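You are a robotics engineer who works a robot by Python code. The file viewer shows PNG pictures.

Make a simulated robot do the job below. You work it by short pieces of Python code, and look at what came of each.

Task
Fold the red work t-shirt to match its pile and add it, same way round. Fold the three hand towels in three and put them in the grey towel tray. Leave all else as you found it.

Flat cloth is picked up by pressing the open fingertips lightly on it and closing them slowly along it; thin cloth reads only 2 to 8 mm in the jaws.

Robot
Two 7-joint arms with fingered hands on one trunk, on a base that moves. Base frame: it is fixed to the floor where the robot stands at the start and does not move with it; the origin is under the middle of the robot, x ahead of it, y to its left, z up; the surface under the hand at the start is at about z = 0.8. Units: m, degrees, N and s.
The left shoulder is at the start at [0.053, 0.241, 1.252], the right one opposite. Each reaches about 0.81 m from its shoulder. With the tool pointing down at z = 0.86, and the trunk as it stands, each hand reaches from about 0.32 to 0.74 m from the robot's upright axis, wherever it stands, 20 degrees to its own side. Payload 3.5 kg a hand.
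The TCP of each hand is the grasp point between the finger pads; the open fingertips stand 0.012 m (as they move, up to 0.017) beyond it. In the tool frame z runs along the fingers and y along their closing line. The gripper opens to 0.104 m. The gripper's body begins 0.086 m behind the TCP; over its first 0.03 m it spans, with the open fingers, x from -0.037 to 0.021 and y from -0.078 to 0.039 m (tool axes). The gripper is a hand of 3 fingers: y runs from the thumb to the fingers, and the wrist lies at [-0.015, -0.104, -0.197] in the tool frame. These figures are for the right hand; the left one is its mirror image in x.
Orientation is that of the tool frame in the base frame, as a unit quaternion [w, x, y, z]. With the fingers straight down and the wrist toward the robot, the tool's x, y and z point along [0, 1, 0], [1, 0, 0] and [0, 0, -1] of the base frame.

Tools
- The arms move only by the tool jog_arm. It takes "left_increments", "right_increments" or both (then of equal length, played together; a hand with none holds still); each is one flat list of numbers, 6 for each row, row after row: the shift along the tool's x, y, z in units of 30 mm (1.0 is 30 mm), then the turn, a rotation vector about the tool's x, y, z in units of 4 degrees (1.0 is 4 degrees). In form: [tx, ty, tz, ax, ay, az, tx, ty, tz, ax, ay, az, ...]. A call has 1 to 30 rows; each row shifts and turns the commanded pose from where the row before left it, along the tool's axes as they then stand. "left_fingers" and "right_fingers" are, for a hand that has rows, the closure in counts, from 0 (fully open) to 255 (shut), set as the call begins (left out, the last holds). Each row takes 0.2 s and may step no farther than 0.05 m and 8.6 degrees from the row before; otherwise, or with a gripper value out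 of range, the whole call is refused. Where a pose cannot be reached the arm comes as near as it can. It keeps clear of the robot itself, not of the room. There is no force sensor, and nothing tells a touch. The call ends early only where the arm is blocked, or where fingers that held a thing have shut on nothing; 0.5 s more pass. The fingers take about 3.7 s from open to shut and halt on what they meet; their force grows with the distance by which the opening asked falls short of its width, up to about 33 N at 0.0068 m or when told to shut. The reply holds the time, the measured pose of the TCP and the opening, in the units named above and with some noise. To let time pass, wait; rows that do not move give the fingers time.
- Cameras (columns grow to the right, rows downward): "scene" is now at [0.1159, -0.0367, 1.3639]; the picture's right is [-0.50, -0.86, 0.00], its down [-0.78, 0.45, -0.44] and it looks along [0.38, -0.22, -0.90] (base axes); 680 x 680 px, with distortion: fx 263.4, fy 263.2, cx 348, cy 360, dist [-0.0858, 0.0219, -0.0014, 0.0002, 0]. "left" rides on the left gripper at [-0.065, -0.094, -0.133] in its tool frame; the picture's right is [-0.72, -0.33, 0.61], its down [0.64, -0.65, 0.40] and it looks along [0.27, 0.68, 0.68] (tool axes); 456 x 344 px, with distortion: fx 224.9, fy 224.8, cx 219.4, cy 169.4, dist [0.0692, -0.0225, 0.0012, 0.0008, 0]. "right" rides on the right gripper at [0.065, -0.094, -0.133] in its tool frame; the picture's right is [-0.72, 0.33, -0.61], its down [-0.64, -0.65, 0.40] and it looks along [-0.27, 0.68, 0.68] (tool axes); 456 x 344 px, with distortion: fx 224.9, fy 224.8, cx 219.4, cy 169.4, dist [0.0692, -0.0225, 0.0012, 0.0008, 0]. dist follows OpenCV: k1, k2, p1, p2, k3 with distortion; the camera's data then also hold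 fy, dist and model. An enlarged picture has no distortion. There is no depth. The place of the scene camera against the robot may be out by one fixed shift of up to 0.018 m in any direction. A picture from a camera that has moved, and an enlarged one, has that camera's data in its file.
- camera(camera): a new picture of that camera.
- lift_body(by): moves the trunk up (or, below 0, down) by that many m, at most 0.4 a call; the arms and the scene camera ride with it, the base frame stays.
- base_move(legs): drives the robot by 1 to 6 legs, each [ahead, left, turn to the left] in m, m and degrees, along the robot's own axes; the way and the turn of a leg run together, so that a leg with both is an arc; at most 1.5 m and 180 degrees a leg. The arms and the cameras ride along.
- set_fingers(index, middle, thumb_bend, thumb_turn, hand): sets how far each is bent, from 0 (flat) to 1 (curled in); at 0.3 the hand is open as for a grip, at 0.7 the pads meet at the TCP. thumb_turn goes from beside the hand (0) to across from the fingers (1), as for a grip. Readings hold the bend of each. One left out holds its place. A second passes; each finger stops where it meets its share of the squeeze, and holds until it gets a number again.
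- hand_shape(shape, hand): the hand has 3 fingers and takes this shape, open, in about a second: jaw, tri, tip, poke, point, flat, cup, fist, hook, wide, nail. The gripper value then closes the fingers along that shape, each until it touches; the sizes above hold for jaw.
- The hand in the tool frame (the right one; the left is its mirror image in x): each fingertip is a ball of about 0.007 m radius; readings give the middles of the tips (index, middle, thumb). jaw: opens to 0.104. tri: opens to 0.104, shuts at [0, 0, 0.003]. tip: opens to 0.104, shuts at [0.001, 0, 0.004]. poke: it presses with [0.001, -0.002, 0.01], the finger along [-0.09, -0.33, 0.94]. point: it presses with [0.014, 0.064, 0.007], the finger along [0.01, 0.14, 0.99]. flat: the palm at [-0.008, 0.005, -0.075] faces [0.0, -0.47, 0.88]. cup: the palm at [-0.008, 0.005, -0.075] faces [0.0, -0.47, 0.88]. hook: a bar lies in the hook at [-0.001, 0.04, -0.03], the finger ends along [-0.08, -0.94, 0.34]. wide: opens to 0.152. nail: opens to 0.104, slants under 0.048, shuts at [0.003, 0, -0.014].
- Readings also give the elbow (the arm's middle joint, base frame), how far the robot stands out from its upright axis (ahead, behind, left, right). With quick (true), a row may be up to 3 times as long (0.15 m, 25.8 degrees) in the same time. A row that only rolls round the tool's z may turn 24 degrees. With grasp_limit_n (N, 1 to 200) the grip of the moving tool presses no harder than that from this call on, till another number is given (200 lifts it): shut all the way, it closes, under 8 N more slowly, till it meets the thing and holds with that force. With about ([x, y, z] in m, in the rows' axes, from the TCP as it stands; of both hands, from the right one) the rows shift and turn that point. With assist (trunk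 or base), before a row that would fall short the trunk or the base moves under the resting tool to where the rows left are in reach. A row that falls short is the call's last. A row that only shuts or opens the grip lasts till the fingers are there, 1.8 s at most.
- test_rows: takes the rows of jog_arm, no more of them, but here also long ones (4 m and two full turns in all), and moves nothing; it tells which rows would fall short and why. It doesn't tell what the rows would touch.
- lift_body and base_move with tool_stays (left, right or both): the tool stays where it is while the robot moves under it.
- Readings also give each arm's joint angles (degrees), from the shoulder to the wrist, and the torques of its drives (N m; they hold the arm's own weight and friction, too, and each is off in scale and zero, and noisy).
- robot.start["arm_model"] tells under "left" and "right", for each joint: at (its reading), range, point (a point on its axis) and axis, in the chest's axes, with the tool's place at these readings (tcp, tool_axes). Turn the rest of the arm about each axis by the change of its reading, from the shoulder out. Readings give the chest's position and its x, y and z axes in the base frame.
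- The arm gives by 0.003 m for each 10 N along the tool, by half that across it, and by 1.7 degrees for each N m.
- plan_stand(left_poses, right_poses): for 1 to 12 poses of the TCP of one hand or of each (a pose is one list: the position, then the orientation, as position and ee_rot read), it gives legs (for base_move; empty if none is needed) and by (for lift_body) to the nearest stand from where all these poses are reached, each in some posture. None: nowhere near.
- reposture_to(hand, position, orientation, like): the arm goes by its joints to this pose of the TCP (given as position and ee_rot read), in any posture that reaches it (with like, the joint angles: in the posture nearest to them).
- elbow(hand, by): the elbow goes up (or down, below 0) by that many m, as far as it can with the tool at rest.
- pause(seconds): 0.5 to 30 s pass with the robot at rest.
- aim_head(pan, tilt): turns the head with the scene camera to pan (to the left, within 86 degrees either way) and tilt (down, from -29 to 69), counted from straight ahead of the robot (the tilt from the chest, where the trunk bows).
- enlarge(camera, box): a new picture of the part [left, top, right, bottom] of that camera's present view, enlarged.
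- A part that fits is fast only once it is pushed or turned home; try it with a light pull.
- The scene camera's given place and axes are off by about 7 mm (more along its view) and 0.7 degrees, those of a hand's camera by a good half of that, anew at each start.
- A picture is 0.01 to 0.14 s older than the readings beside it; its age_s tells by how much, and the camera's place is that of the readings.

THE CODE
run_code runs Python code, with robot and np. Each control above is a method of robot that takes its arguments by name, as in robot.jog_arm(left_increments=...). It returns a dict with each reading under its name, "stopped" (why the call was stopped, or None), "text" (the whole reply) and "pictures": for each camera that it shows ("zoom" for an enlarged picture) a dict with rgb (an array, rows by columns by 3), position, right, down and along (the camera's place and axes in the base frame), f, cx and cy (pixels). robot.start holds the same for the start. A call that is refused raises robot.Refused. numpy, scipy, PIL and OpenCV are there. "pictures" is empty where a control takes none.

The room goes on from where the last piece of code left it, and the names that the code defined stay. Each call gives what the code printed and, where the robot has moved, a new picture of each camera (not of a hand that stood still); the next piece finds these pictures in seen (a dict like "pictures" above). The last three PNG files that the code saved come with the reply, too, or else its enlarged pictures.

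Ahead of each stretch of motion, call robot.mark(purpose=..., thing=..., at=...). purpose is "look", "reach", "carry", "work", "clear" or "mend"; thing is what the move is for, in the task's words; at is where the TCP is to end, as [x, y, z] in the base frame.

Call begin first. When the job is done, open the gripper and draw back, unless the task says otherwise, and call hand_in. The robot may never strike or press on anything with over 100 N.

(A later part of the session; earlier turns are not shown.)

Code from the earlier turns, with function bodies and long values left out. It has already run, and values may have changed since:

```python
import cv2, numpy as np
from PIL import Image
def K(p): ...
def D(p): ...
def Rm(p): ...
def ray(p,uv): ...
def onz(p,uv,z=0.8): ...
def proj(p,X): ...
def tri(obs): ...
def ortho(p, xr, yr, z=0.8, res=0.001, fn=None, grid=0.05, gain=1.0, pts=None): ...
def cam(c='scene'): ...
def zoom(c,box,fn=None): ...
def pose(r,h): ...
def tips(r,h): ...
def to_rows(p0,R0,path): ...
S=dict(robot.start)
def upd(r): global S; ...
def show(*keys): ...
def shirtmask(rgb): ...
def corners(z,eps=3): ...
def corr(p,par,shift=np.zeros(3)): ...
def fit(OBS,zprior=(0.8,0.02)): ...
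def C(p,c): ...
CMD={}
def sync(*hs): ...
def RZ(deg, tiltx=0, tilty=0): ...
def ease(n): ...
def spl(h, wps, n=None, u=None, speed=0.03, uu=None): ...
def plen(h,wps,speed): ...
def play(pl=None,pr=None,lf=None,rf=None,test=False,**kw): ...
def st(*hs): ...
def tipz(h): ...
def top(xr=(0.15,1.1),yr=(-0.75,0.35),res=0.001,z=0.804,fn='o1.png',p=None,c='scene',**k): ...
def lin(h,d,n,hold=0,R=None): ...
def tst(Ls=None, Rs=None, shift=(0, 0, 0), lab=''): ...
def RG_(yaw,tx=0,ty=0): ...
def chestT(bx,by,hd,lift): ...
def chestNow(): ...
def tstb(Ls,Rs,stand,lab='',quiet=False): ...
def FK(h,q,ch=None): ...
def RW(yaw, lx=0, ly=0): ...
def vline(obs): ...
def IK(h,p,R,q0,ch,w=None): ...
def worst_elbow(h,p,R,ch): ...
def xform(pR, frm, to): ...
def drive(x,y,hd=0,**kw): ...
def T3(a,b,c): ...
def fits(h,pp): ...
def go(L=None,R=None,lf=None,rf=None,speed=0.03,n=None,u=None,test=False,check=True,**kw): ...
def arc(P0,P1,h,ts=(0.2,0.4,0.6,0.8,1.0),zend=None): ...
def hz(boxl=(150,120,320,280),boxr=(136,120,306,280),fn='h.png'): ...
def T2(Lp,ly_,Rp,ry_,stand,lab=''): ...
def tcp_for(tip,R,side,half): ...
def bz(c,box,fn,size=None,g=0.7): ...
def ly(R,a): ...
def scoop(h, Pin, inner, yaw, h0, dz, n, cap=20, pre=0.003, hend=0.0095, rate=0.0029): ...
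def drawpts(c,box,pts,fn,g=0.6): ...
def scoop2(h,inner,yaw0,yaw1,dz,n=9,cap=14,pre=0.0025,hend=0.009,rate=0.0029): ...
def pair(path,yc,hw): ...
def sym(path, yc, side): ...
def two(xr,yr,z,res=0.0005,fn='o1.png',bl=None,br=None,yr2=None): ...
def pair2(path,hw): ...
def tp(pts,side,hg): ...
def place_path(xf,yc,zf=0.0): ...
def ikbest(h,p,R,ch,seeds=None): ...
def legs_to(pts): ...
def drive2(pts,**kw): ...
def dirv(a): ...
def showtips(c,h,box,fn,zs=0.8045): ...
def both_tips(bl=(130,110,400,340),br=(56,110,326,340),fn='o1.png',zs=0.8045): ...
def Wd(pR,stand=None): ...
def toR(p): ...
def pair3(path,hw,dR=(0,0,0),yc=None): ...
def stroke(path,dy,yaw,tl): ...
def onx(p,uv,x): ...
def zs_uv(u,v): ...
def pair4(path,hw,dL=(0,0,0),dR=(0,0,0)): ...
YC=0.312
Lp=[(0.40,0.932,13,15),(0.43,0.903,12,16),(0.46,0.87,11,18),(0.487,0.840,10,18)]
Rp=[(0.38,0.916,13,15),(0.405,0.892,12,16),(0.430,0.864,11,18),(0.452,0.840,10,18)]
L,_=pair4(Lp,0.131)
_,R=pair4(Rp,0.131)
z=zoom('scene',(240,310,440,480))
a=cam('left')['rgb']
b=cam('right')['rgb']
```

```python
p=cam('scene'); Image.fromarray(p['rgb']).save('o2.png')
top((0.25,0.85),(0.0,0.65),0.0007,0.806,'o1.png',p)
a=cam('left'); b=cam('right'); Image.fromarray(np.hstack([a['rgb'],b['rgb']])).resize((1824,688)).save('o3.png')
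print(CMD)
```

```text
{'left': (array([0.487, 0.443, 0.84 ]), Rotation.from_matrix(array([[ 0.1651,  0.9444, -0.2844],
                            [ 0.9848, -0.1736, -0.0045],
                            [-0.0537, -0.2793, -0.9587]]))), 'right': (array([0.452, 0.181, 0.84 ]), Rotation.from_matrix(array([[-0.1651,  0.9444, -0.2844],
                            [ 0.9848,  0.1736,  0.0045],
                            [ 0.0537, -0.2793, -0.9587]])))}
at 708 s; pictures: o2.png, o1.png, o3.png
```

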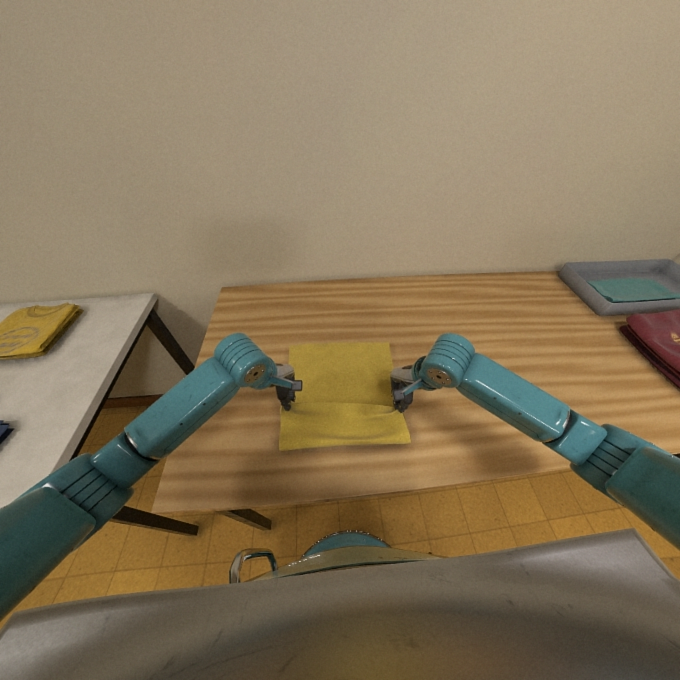

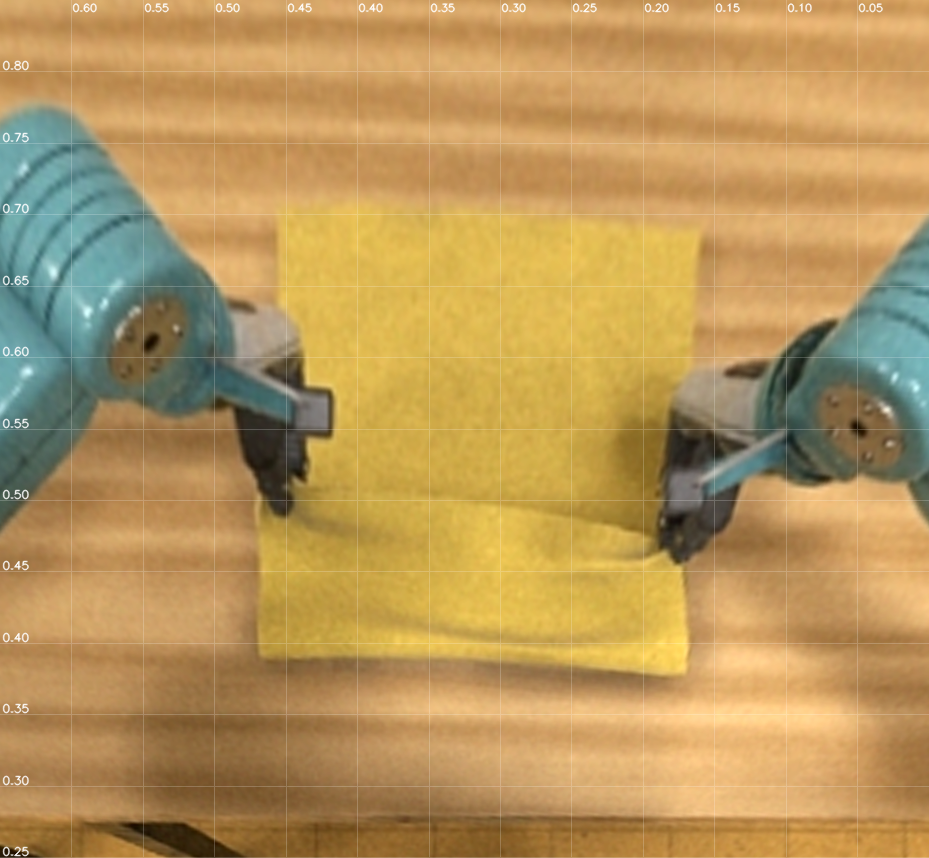

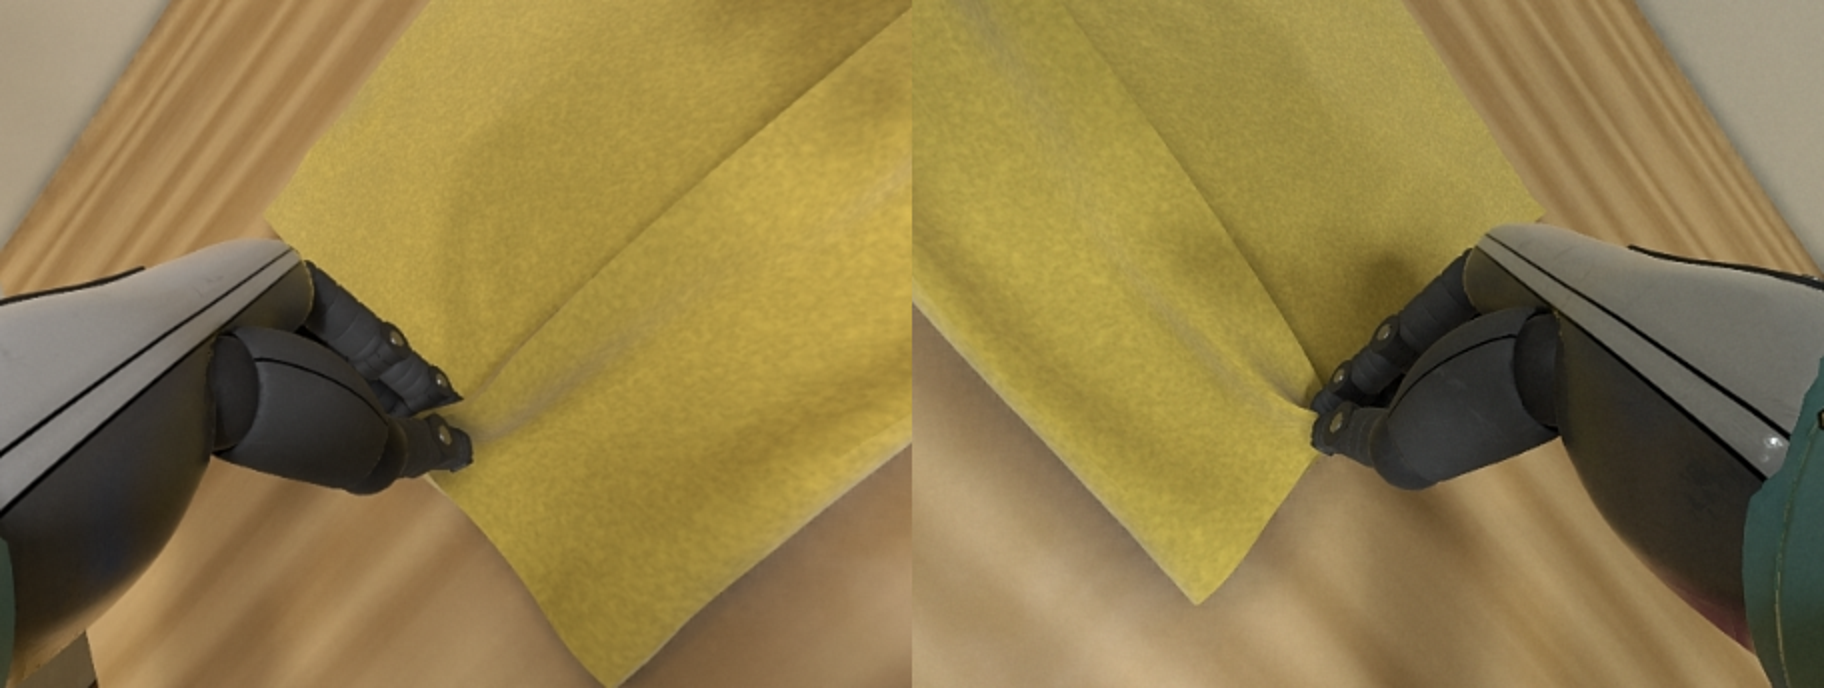

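```python
robot.mark(purpose='clear',thing='yellow hand towel',at=[0.46,0.31,0.875])
play(lin('left',(0.004,0,0.003),4,hold=2),lin('right',(0.004,0,0.003),4,hold=2),lf=165,rf=165)
play(lin('left',(0,0,0.035),4),lin('right',(0,0,0.035),4),lf=140,rf=140)
st()
p=cam('scene')
top((0.25,0.85),(0.0,0.65),0.0007,0.806,'o1.png',p)
a=cam('left'); b=cam('right'); Image.fromarray(np.hstack([a['rgb'],b['rgb']])).resize((1824,688)).save('o3.png')
```

```text
["left joints allow a turn about the tool's z of: [110.0, -120.0]", "right joints allow a turn about the tool's z of: [50.0, -140.0]"]
["left joints allow a turn about the tool's z of: [120.0, -130.0]", "right joints allow a turn about the tool's z of: [40.0, -190.0]"]
left pos [0.4884 0.4437 0.8797] err mm [-2.6  0.7  1.7] rot err [ 0.1 -0.1  0.1] w 0.0472 bend [0.52, 0.52, 0.5, 1.0]
   tips [[0.5146, 0.4328, 0.8669], [0.517, 0.4495, 0.8664], [0.4571, 0.4492, 0.8862]]
   q [41.5, 24.8, -48.4, 102.5, 32.6, -89.8, 41.7] tau [8.07, -0.85, 4.14, 3.52, 0.12, 0.29, 0.04]
right pos [0.4539 0.181  0.8795] err mm [-2.1  0.   1.5] rot err [0.2 0.  0.1] w 0.0448 bend [0.52, 0.52, 0.53, 1.0]
   tips [[0.4814, 0.1923, 0.8668], [0.4838, 0.1758, 0.866], [0.424, 0.1755, 0.8856]]
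   q [36.7, 34.1, -46.9, 112.4, 35.5, -88.9, 42.7] tau [7.64, 1.54, 4.59, 3.61, -0.07, 0.34, -0.05]
at 710 s; pictures: scene, right, left, o1.png, o3.png
```

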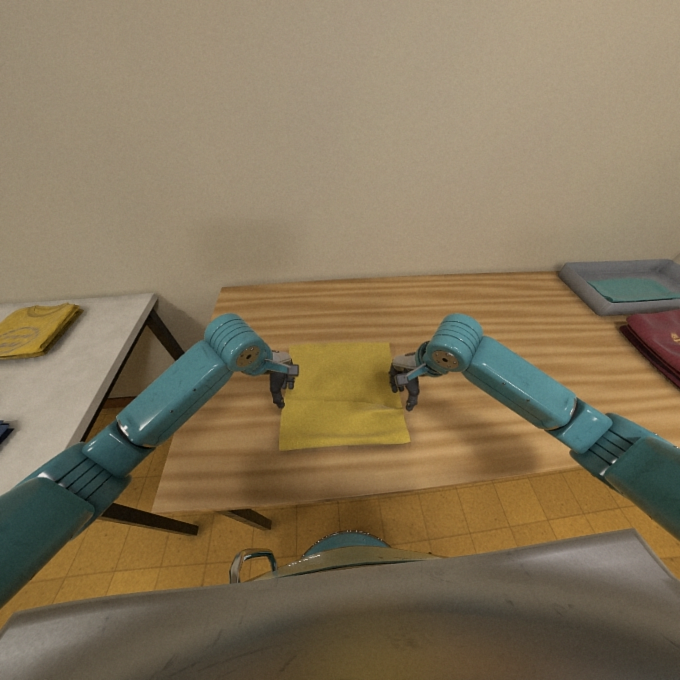

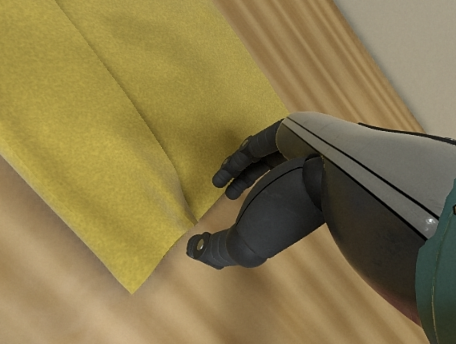

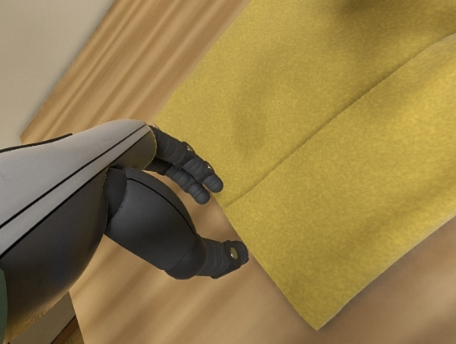

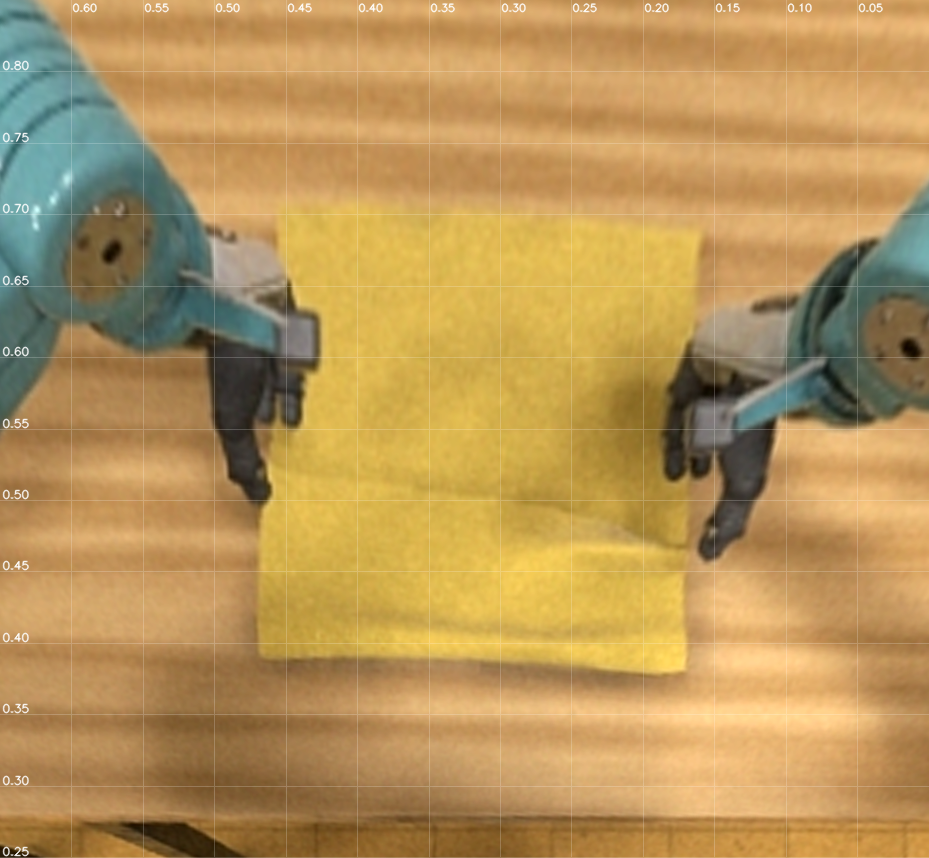

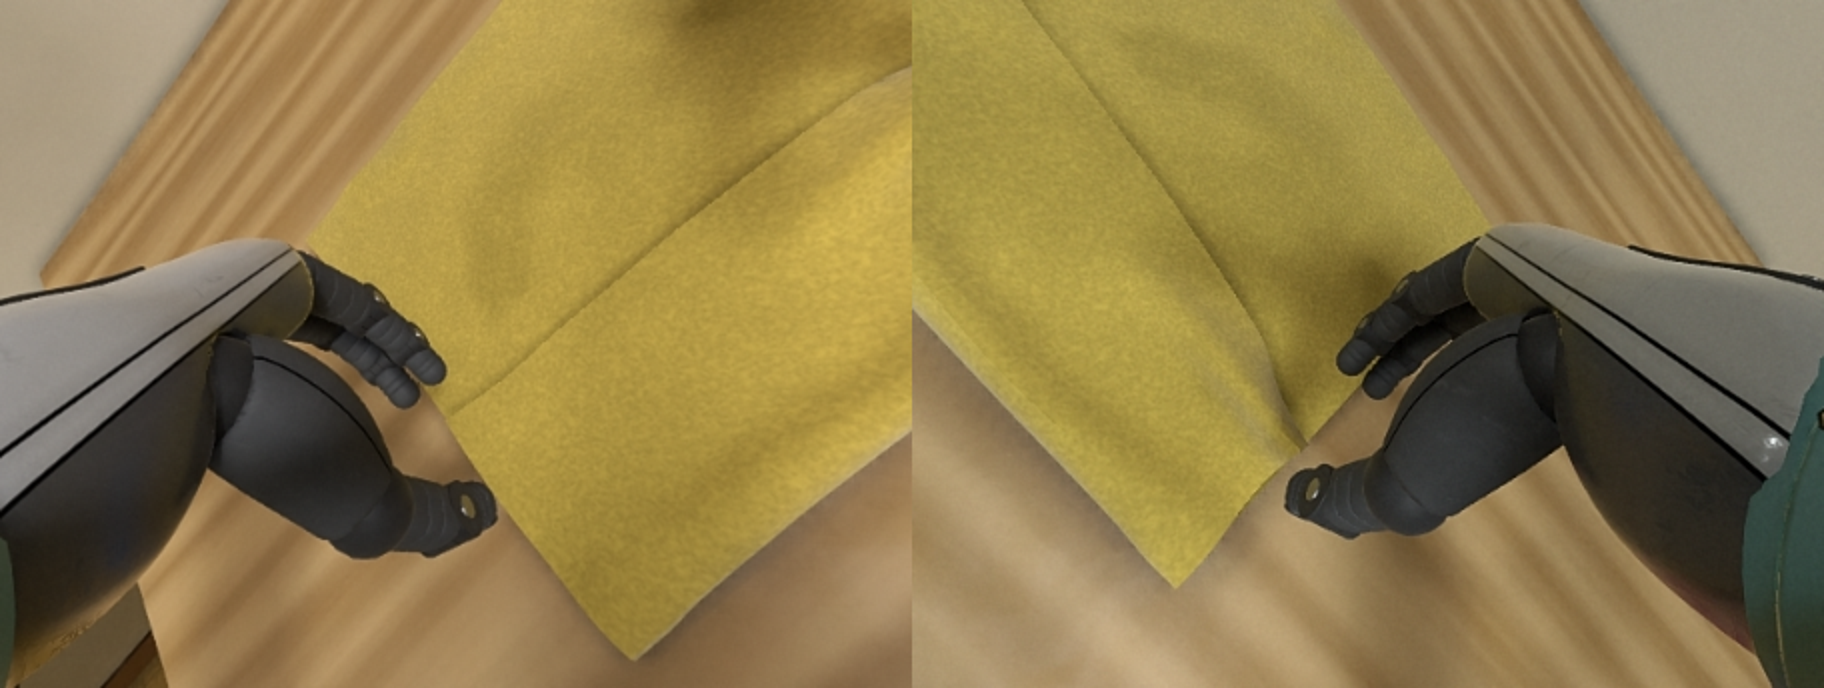

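```python
two((0.33,0.58),(0.30,0.52),0.806,0.0004,'o1.png',yr2=(0.12,0.34))
hg=0.031
FL=(0.431,0.430); FR=(0.421,0.208)
L=tp([(0.455,0.434,0.866,-11,2),(FL[0],FL[1],0.838,-12,-7),(FL[0],FL[1],0.826,-12,-8)],'f',hg)
R=tp([(0.44,0.20,0.866,11,2),(FR[0],FR[1],0.838,12,-7),(FR[0],FR[1],0.826,12,-8)],'f',hg)
print([w[0] for w in L],[w[0] for w in R])
go(L,R,test=True)
```

```text
[array([0.4246, 0.4399, 0.8698]), array([0.4005, 0.4365, 0.8369]), array([0.4005, 0.4365, 0.8243])] [array([0.4096, 0.1941, 0.8698]), array([0.3905, 0.2015, 0.8369]), array([0.3905, 0.2015, 0.8243])]
TEST: every row is in reach
at 710 s; pictures: scene, o1.png
```

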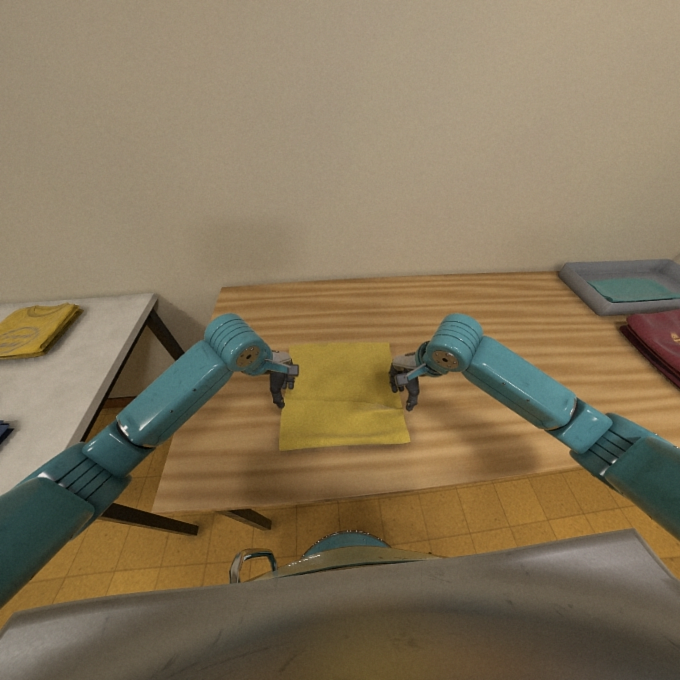

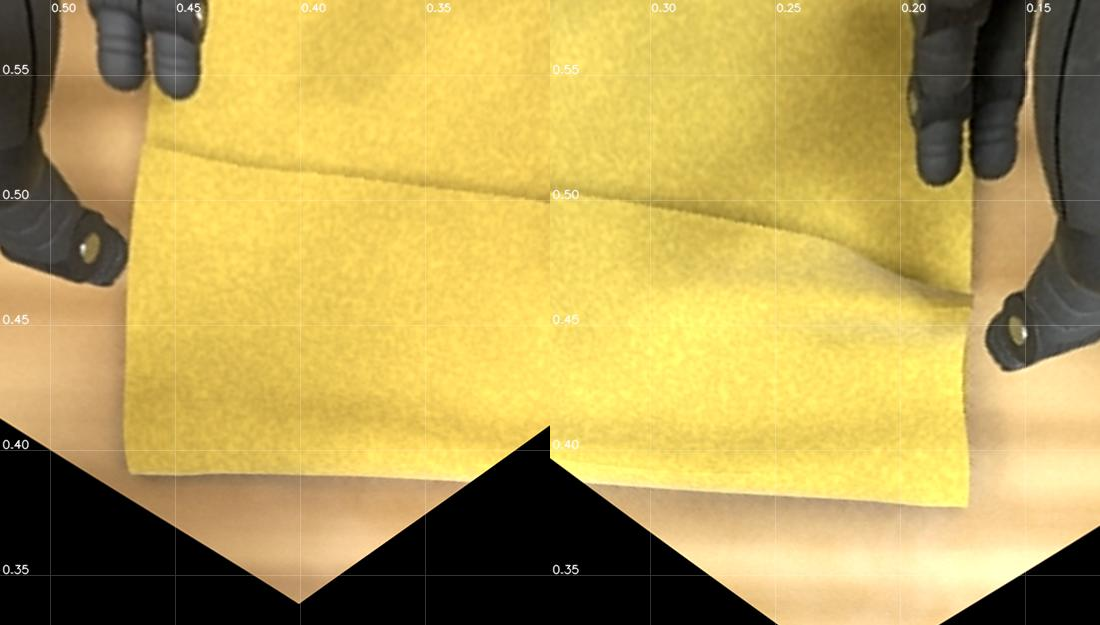

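```python
FL=(0.432,0.431); FR=(0.421,0.208)
L=tp([(0.46,0.434,0.866,-11,3),(FL[0],FL[1],0.840,-12,-7),(FL[0],FL[1],0.826,-12,-8)],'f',hg)
R=tp([(0.44,0.20,0.866,11,3),(FR[0],FR[1],0.840,12,-7),(FR[0],FR[1],0.826,12,-8)],'f',hg)
robot.mark(purpose='reach',thing='yellow hand towel',at=[0.396,0.319,0.812])
go(L,R,lf=140,rf=140,n=9)
st()
a=cam('left'); b=cam('right'); Image.fromarray(np.hstack([a['rgb'],b['rgb']])).resize((1824,688)).save('o3.png')
```

```text
TEST: every row is in reach
["left joints allow a turn about the tool's z of: [300.0, -80.0]", "right joints allow a turn about the tool's z of: [90.0, -300.0]"]
left pos [0.3991 0.4382 0.826 ] err mm [-2.4  0.7  1.7] rot err [ 0.3  0.2 -0.1] w 0.0472 bend [0.52, 0.52, 0.5, 1.0]
   tips [[0.4279, 0.4263, 0.8261], [0.4316, 0.4411, 0.8276], [0.3683, 0.4446, 0.8182]]
   q [17.0, 36.3, -61.3, 123.8, -12.1, -70.4, 60.6] tau [4.51, 0.3, 2.94, 4.59, -0.3, 0.34, 0.1]
right pos [0.3881 0.2014 0.8257] err mm [-2.4 -0.1  1.4] rot err [ 0.4 -0.3 -0.2] w 0.0448 bend [0.52, 0.52, 0.53, 1.0]
   tips [[0.4179, 0.214, 0.8264], [0.4211, 0.1976, 0.8264], [0.3588, 0.1948, 0.818]]
   q [13.1, 41.5, -58.0, 126.6, -11.1, -66.5, 59.7] tau [2.71, 2.07, 2.96, 4.79, -0.31, 0.38, 0.02]
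at 712 s; pictures: scene, right, left, o3.png
```

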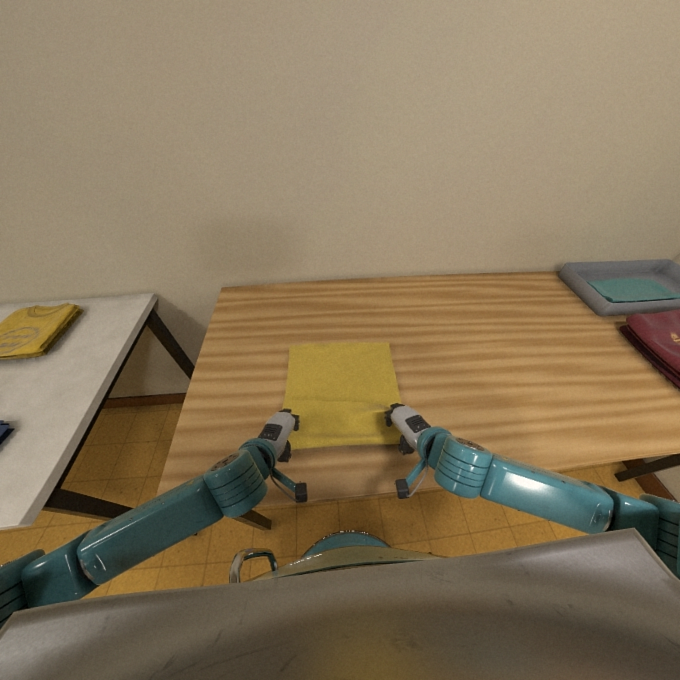

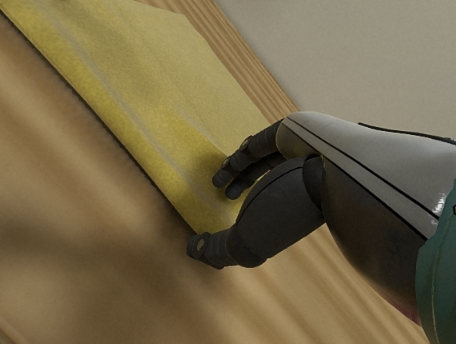

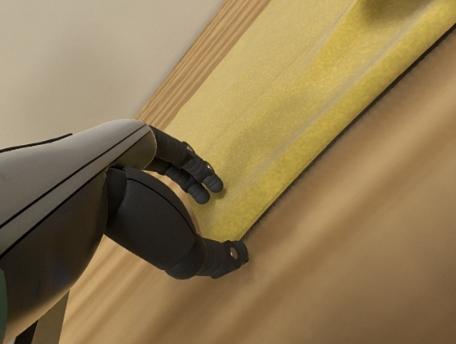

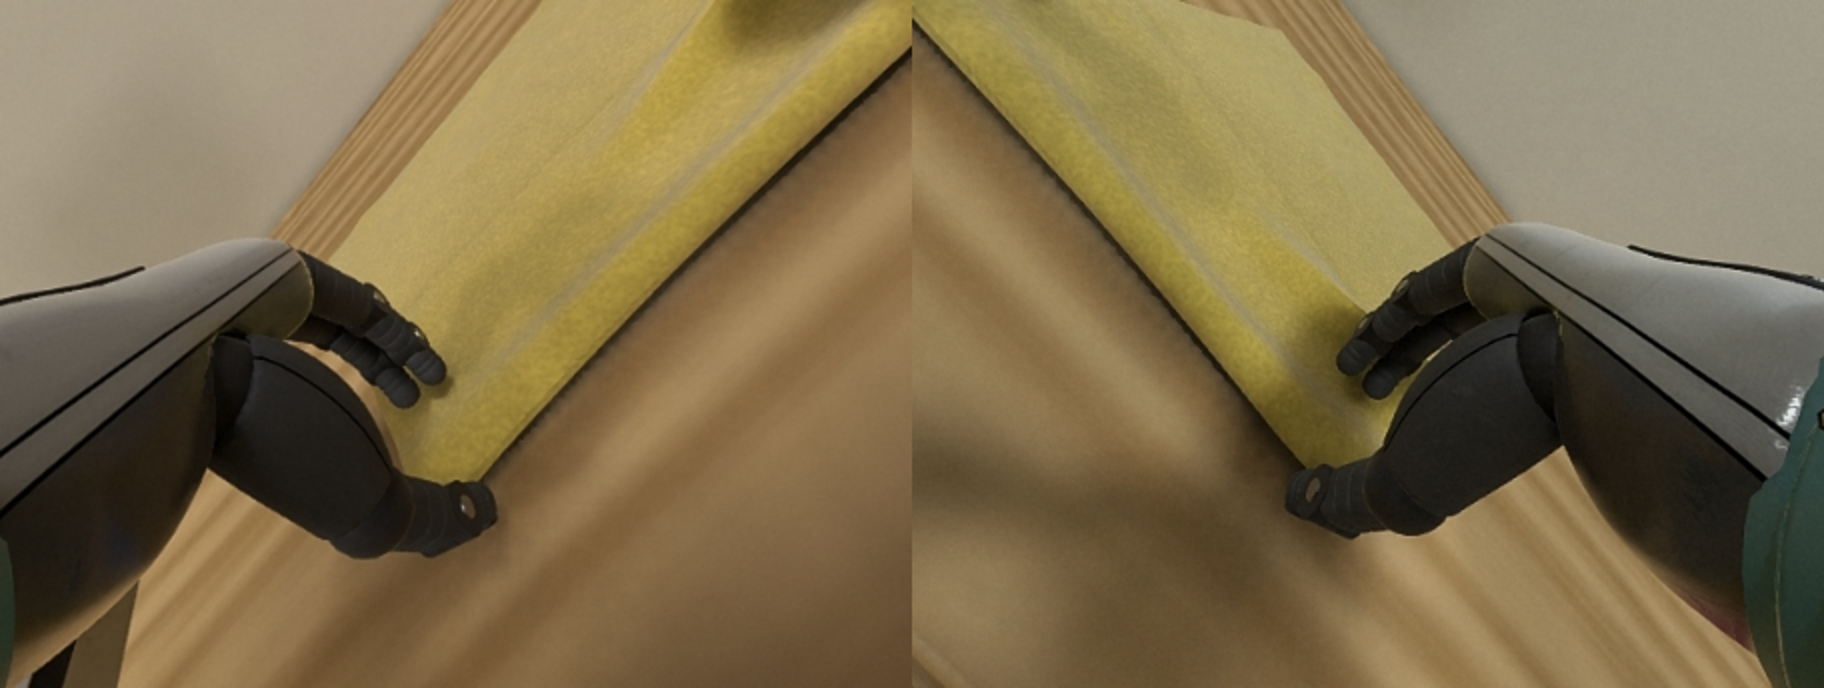

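```python
play(lin('left',(0.002,0,-0.0135),3),lin('right',(0.002,0,-0.0135),3))
st()
a=cam('left'); b=cam('right'); Image.fromarray(np.hstack([a['rgb'],b['rgb']])).resize((1824,688)).save('o3.png')
pl=scoop2('left','f',-12,-12,0.009,n=11,cap=22,pre=0.003,hend=0.0105); pr=scoop2('right','f',12,12,0.009,n=11,cap=22,pre=0.003,hend=0.0105)
print(np.round([w[0] for w in pl],4)); print(np.round([w[0] for w in pr],4)); play(pl,pr,test=True)
```

```text
["left joints allow a turn about the tool's z of: [290.0, -80.0]", "right joints allow a turn about the tool's z of: [90.0, -290.0]"]
left pos [0.4002 0.4372 0.817 ] err mm [-3.3 -0.3  6.2] rot err [ 0.5 -0.  -0.1] w 0.047 bend [0.52, 0.52, 0.52, 1.0]
   tips [[0.4289, 0.4253, 0.817], [0.4328, 0.4401, 0.8184], [0.371, 0.4451, 0.8096]]
   q [17.6, 36.2, -62.4, 121.7, -12.3, -68.8, 61.9] tau [2.71, 1.98, 1.1, 2.28, 0.32, -0.03, 0.08]
right pos [0.3896 0.2023 0.817 ] err mm [-2.9  0.8  6.2] rot err [ 0.7 -0.1 -0.2] w 0.0455 bend [0.52, 0.52, 0.54, 1.0]
   tips [[0.4194, 0.2149, 0.8176], [0.4226, 0.1985, 0.8175], [0.3603, 0.1947, 0.8095]]
   q [13.0, 40.9, -58.0, 124.6, -11.1, -65.0, 59.8] tau [1.08, 3.3, 0.77, 2.04, 0.19, -0.1, -0.09]
[[0.4034 0.4385 0.8129]
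 [0.4062 0.4379 0.813 ]
 [0.409  0.4373 0.813 ]
 [0.4118 0.4367 0.8131]
 [0.4146 0.4361 0.8131]
 [0.4174 0.4356 0.8131]
 [0.42   0.435  0.8137]
 [0.4201 0.435  0.8137]
 [0.4201 0.435  0.8137]
 [0.4201 0.435  0.8137]
 [0.4201 0.435  0.8137]]
[[0.3932 0.2008 0.8128]
 [0.396  0.2014 0.8128]
 [0.3988 0.202  0.8129]
 [0.4016 0.2026 0.8129]
 [0.4044 0.2032 0.813 ]
 [0.4072 0.2038 0.813 ]
 [0.4099 0.2043 0.8134]
 [0.4102 0.2044 0.8136]
 [0.4102 0.2044 0.8136]
 [0.4102 0.2044 0.8136]
 [0.4102 0.2044 0.8136]]
TEST: every row is in reach
at 713 s; pictures: scene, right, left, o3.png
```

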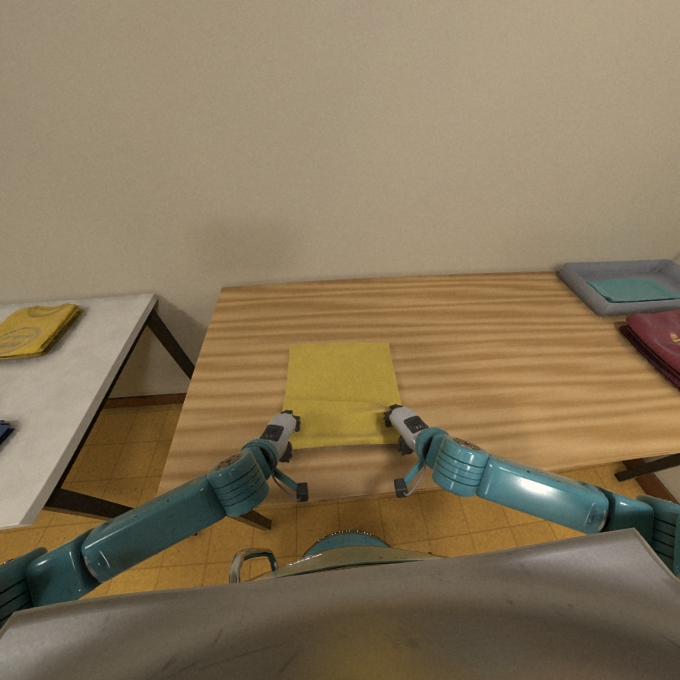

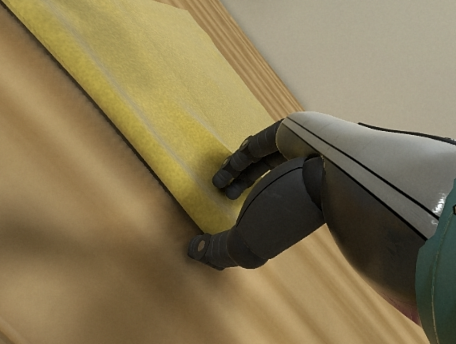

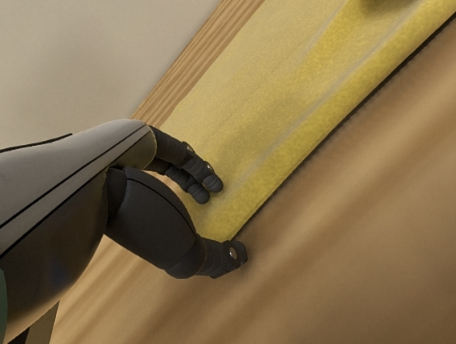

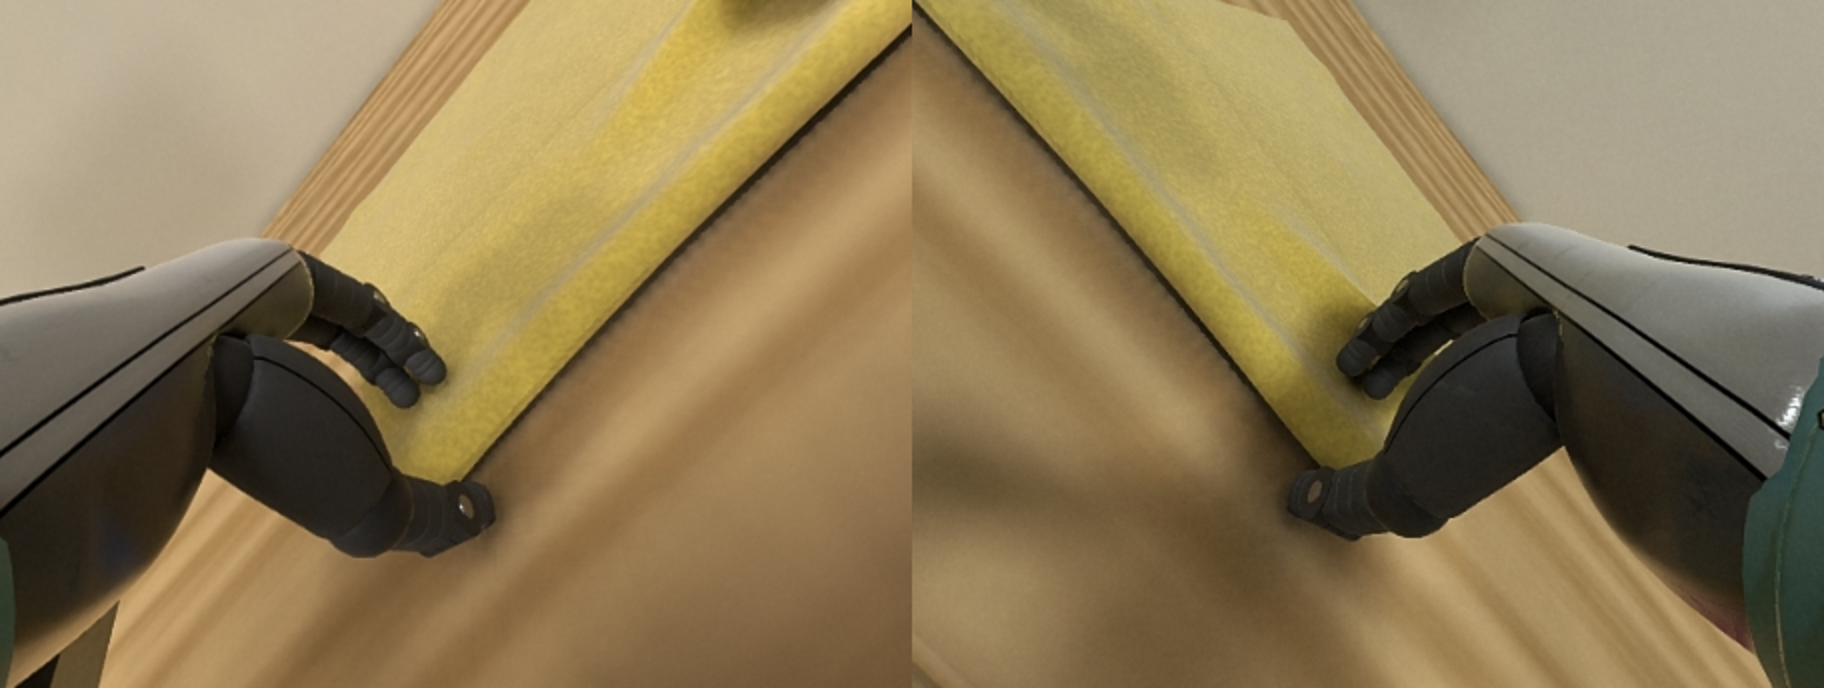

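```python
play(pl,pr,lf=255,rf=255)
st()
a=cam('left'); b=cam('right'); Image.fromarray(np.hstack([a['rgb'],b['rgb']])).resize((1824,688)).save('o3.png')
```

```text
["left joints allow a turn about the tool's z of: [100.0, -80.0]", "right joints allow a turn about the tool's z of: [80.0, -100.0]"]
left pos [0.4163 0.4351 0.8181] err mm [-3.8  0.1  4.4] rot err [0.1 0.  0.2] w 0.0 bend [0.7, 0.71, 0.67, 1.0]
   tips [[0.4178, 0.4284, 0.8152], [0.424, 0.4442, 0.816], [0.4061, 0.4367, 0.8099]]
   q [11.1, 36.3, -62.0, 117.7, -34.5, -57.2, 72.2] tau [2.54, 1.43, 2.34, 2.99, -0.11, 0.03, 0.08]
right pos [0.4067 0.2061 0.8183] err mm [-3.5  1.7  4.7] rot err [ 0.2  0.4 -0.1] w 0.0 bend [0.69, 0.7, 0.7, 1.0]
   tips [[0.4105, 0.2136, 0.8163], [0.4137, 0.1963, 0.8132], [0.3977, 0.2041, 0.8099]]
   q [6.3, 40.5, -57.2, 120.1, -34.1, -52.6, 71.9] tau [0.65, 3.34, 2.07, 2.74, -0.17, -0.17, -0.05]
at 716 s; pictures: scene, right, left, o3.png
```

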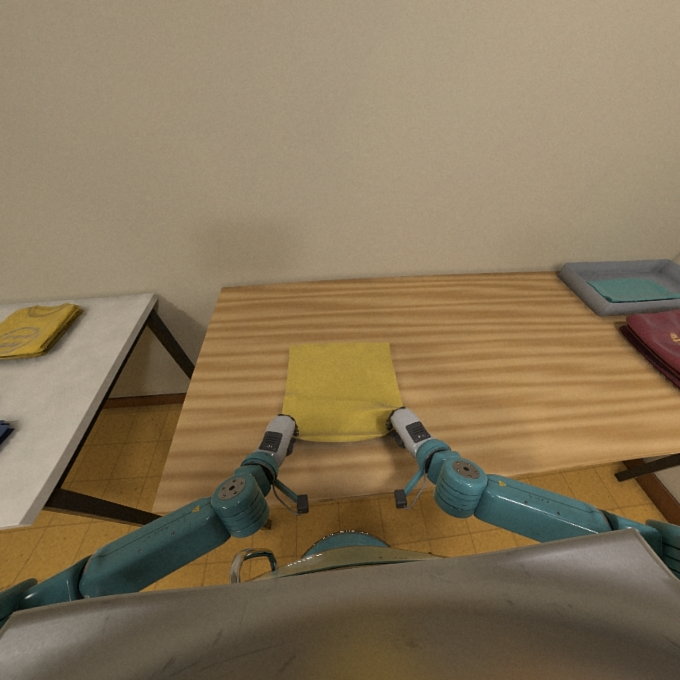

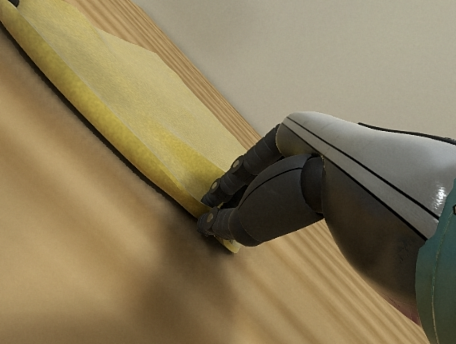

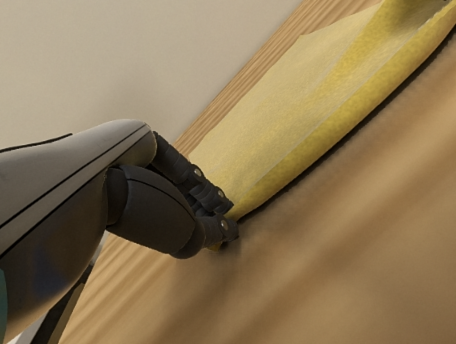

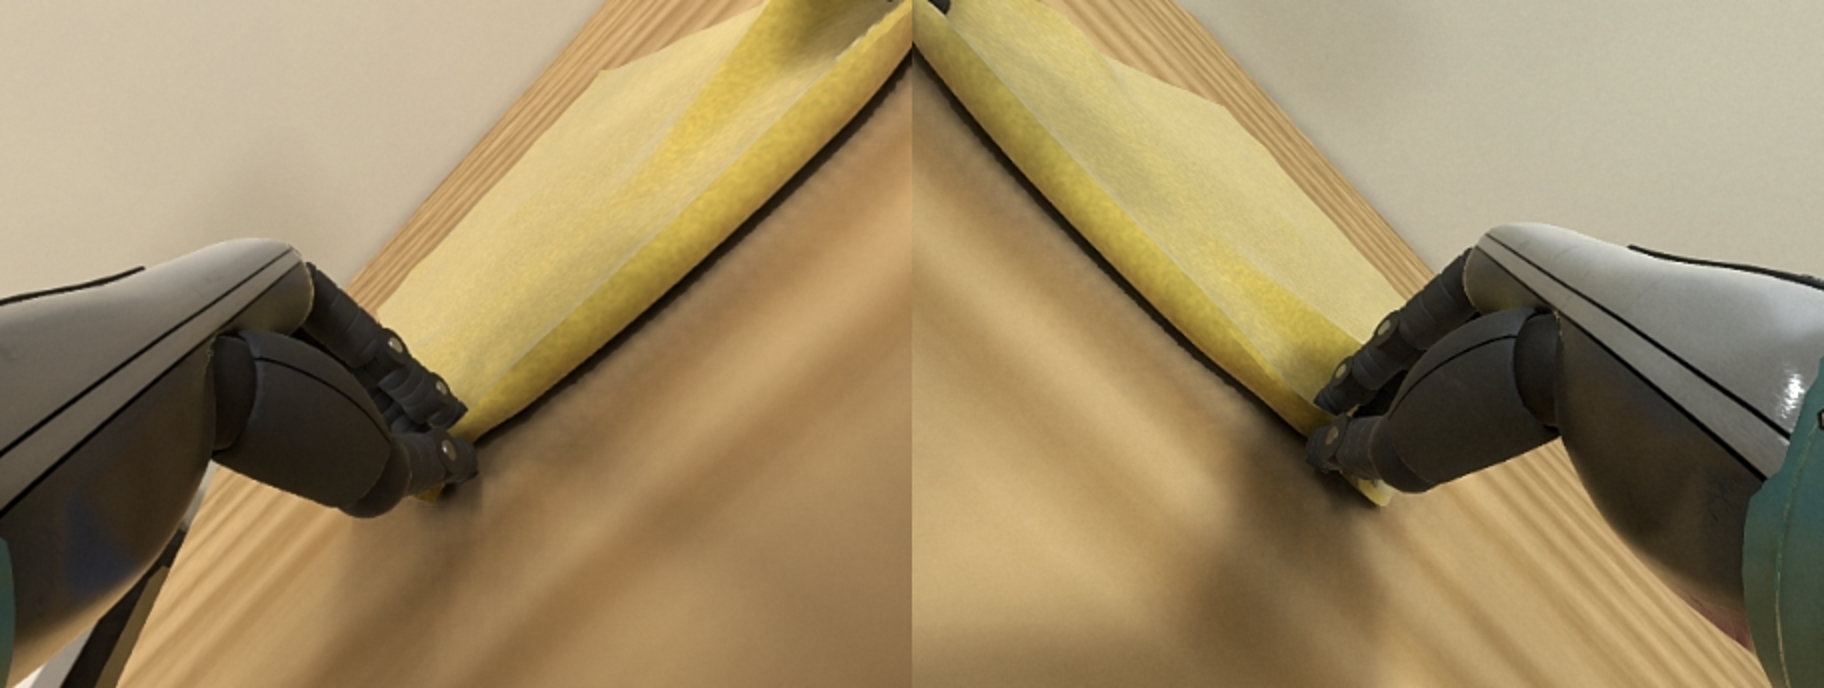

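```python
robot.mark(purpose='carry',thing='yellow hand towel',at=[0.77,-0.816,1.13])
L=[((0.422,0.435,0.83),CMD['left'][1]),((0.432,0.435,0.875),RW(-12,0,-20))]
R=[((0.412,0.204,0.83),CMD['right'][1]),((0.423,0.203,0.875),RW(12,0,-20))]
go(L,R,n=5)
st()
a=cam('left'); b=cam('right'); Image.fromarray(np.hstack([a['rgb'],b['rgb']])).resize((1824,688)).save('o3.png')
```

```text
TEST: every row is in reach
["left joints allow a turn about the tool's z of: [310.0, -80.0]", "right joints allow a turn about the tool's z of: [80.0, -300.0]"]
left pos [0.4293 0.4354 0.877 ] err mm [-2.7  0.4  2. ] rot err [ 0.3 -0.   0.2] w 0.0 bend [0.7, 0.7, 0.67, 1.0]
   tips [[0.4308, 0.429, 0.8735], [0.4371, 0.445, 0.875], [0.4188, 0.4375, 0.8693]]
   q [17.8, 35.4, -61.1, 127.7, -23.0, -71.7, 59.7] tau [4.31, 0.39, 2.96, 4.65, -0.52, 0.12, 0.01]
right pos [0.4208 0.2035 0.8771] err mm [-2.2  0.5  2.1] rot err [-0.1  0.1  0. ] w 0.0 bend [0.69, 0.7, 0.69, 1.0]
   tips [[0.4263, 0.21, 0.8736], [0.4289, 0.1939, 0.8739], [0.4116, 0.201, 0.869]]
   q [12.5, 40.2, -56.1, 130.5, -22.5, -67.0, 58.9] tau [2.26, 2.11, 3.1, 4.54, -0.59, 0.29, 0.06]
at 718 s; pictures: scene, right, left, o3.png
```

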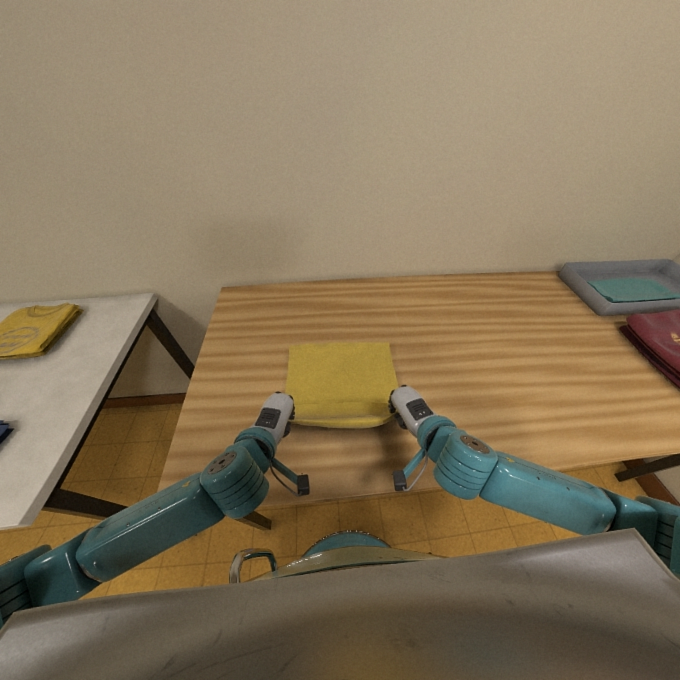

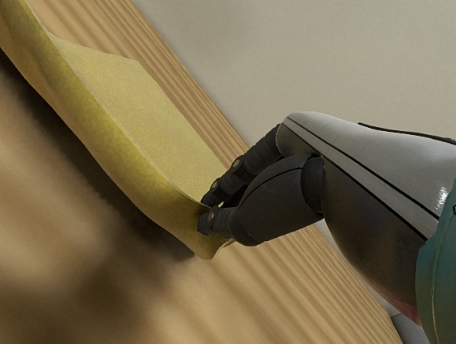

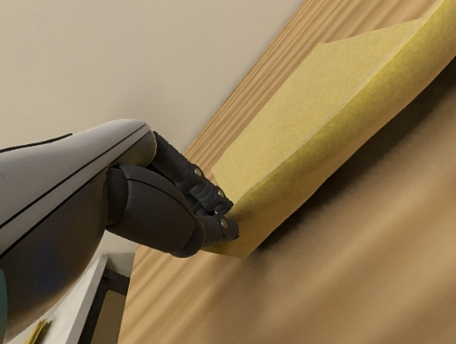

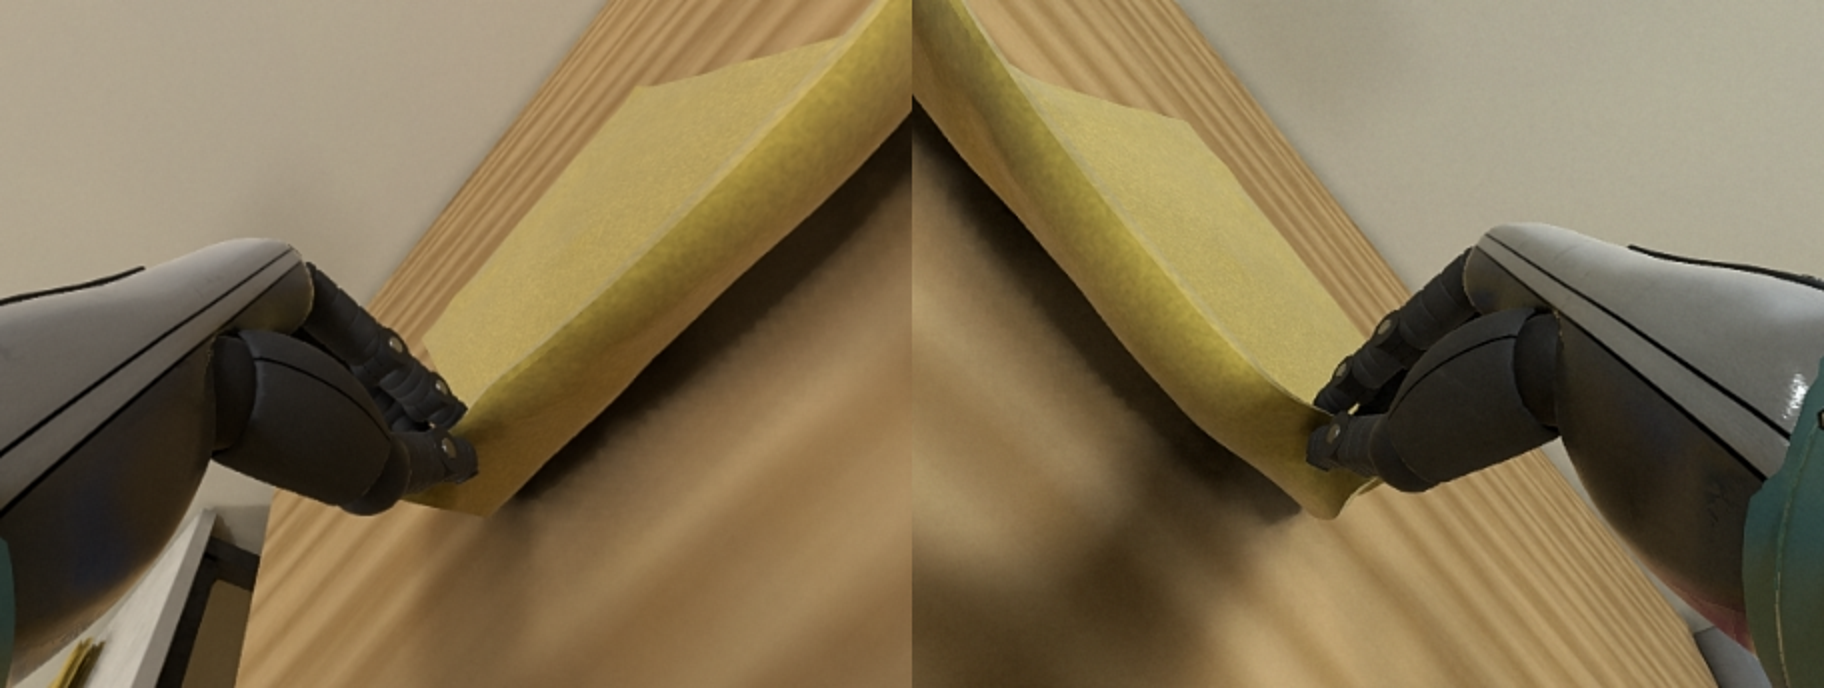

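```python
path=[(0.50,0.318,0.99,12,-22),(0.60,0.316,1.11,12,-25),(0.70,0.313,1.19,12,-27),(0.798,0.311,1.228,12,-28)]
L,R=pair2(path,0.117)
go(L,R,test=True)
L2,R2=pair2(path[:3],0.117)
go(L2,R2,test=True)
print(S['text'])
```

```text
TEST: every row is in reach
TEST: every row is in reach
time_s: 717.8
left_position: [0.4293, 0.4354, 0.877]
left_ee_rot: [0.117, 0.765, 0.617, 0.141]
left_grip_width: 0.0
left_shape: jaw
left_bend: [0.7, 0.7, 0.67, 1.0]
left_fingertips: [[-0.0062, 0.0015, 0.0038], [0.0108, 0.0044, 0.0046], [-0.0006, -0.0127, 0.0034]]
left_joint angles: [17.8, 35.4, -61.1, 127.7, -23.0, -71.7, 59.7]
left_joint torques: [4.31, 0.39, 2.96, 4.65, -0.52, 0.12, 0.01]
left_elbow: [0.155, 0.729, 1.0]
right_position: [0.4208, 0.2035, 0.8771]
right_ee_rot: [0.143, 0.618, 0.764, 0.12]
right_grip_width: 0.0
right_shape: jaw
right_bend: [0.69, 0.7, 0.69, 1.0]
right_fingertips: [[0.0055, 0.0051, 0.0053], [-0.0107, 0.0042, 0.0059], [-0.0001, -0.0118, 0.0041]]
right_joint angles: [12.5, 40.2, -56.1, 130.5, -22.5, -67.0, 58.9]
right_joint torques: [2.26, 2.11, 3.1, 4.54, -0.59, 0.29, 0.06]
right_elbow: [0.127, -0.082, 1.01]
left joints allow a turn about the tool's z of: [310.0, -80.0]
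right joints allow a turn about the tool's z of: [80.0, -300.0]
trunk travel left (down, up): [-0.348, 0.406]
robot x, y, heading: [0.0328, 0.3359, -0.4]
stands out: [0.43, 0.24, 0.47, 0.49]
chest position: [0.063, 0.335, 1.2534]
chest axes: [[0.9957, -0.0061, -0.0925], [0.0062, 1.0, 0.0], [0.0925, -0.0005, 0.9957]]
head pan, tilt: [-5.1, 52.0]
at 718 s; pictures: scene
```

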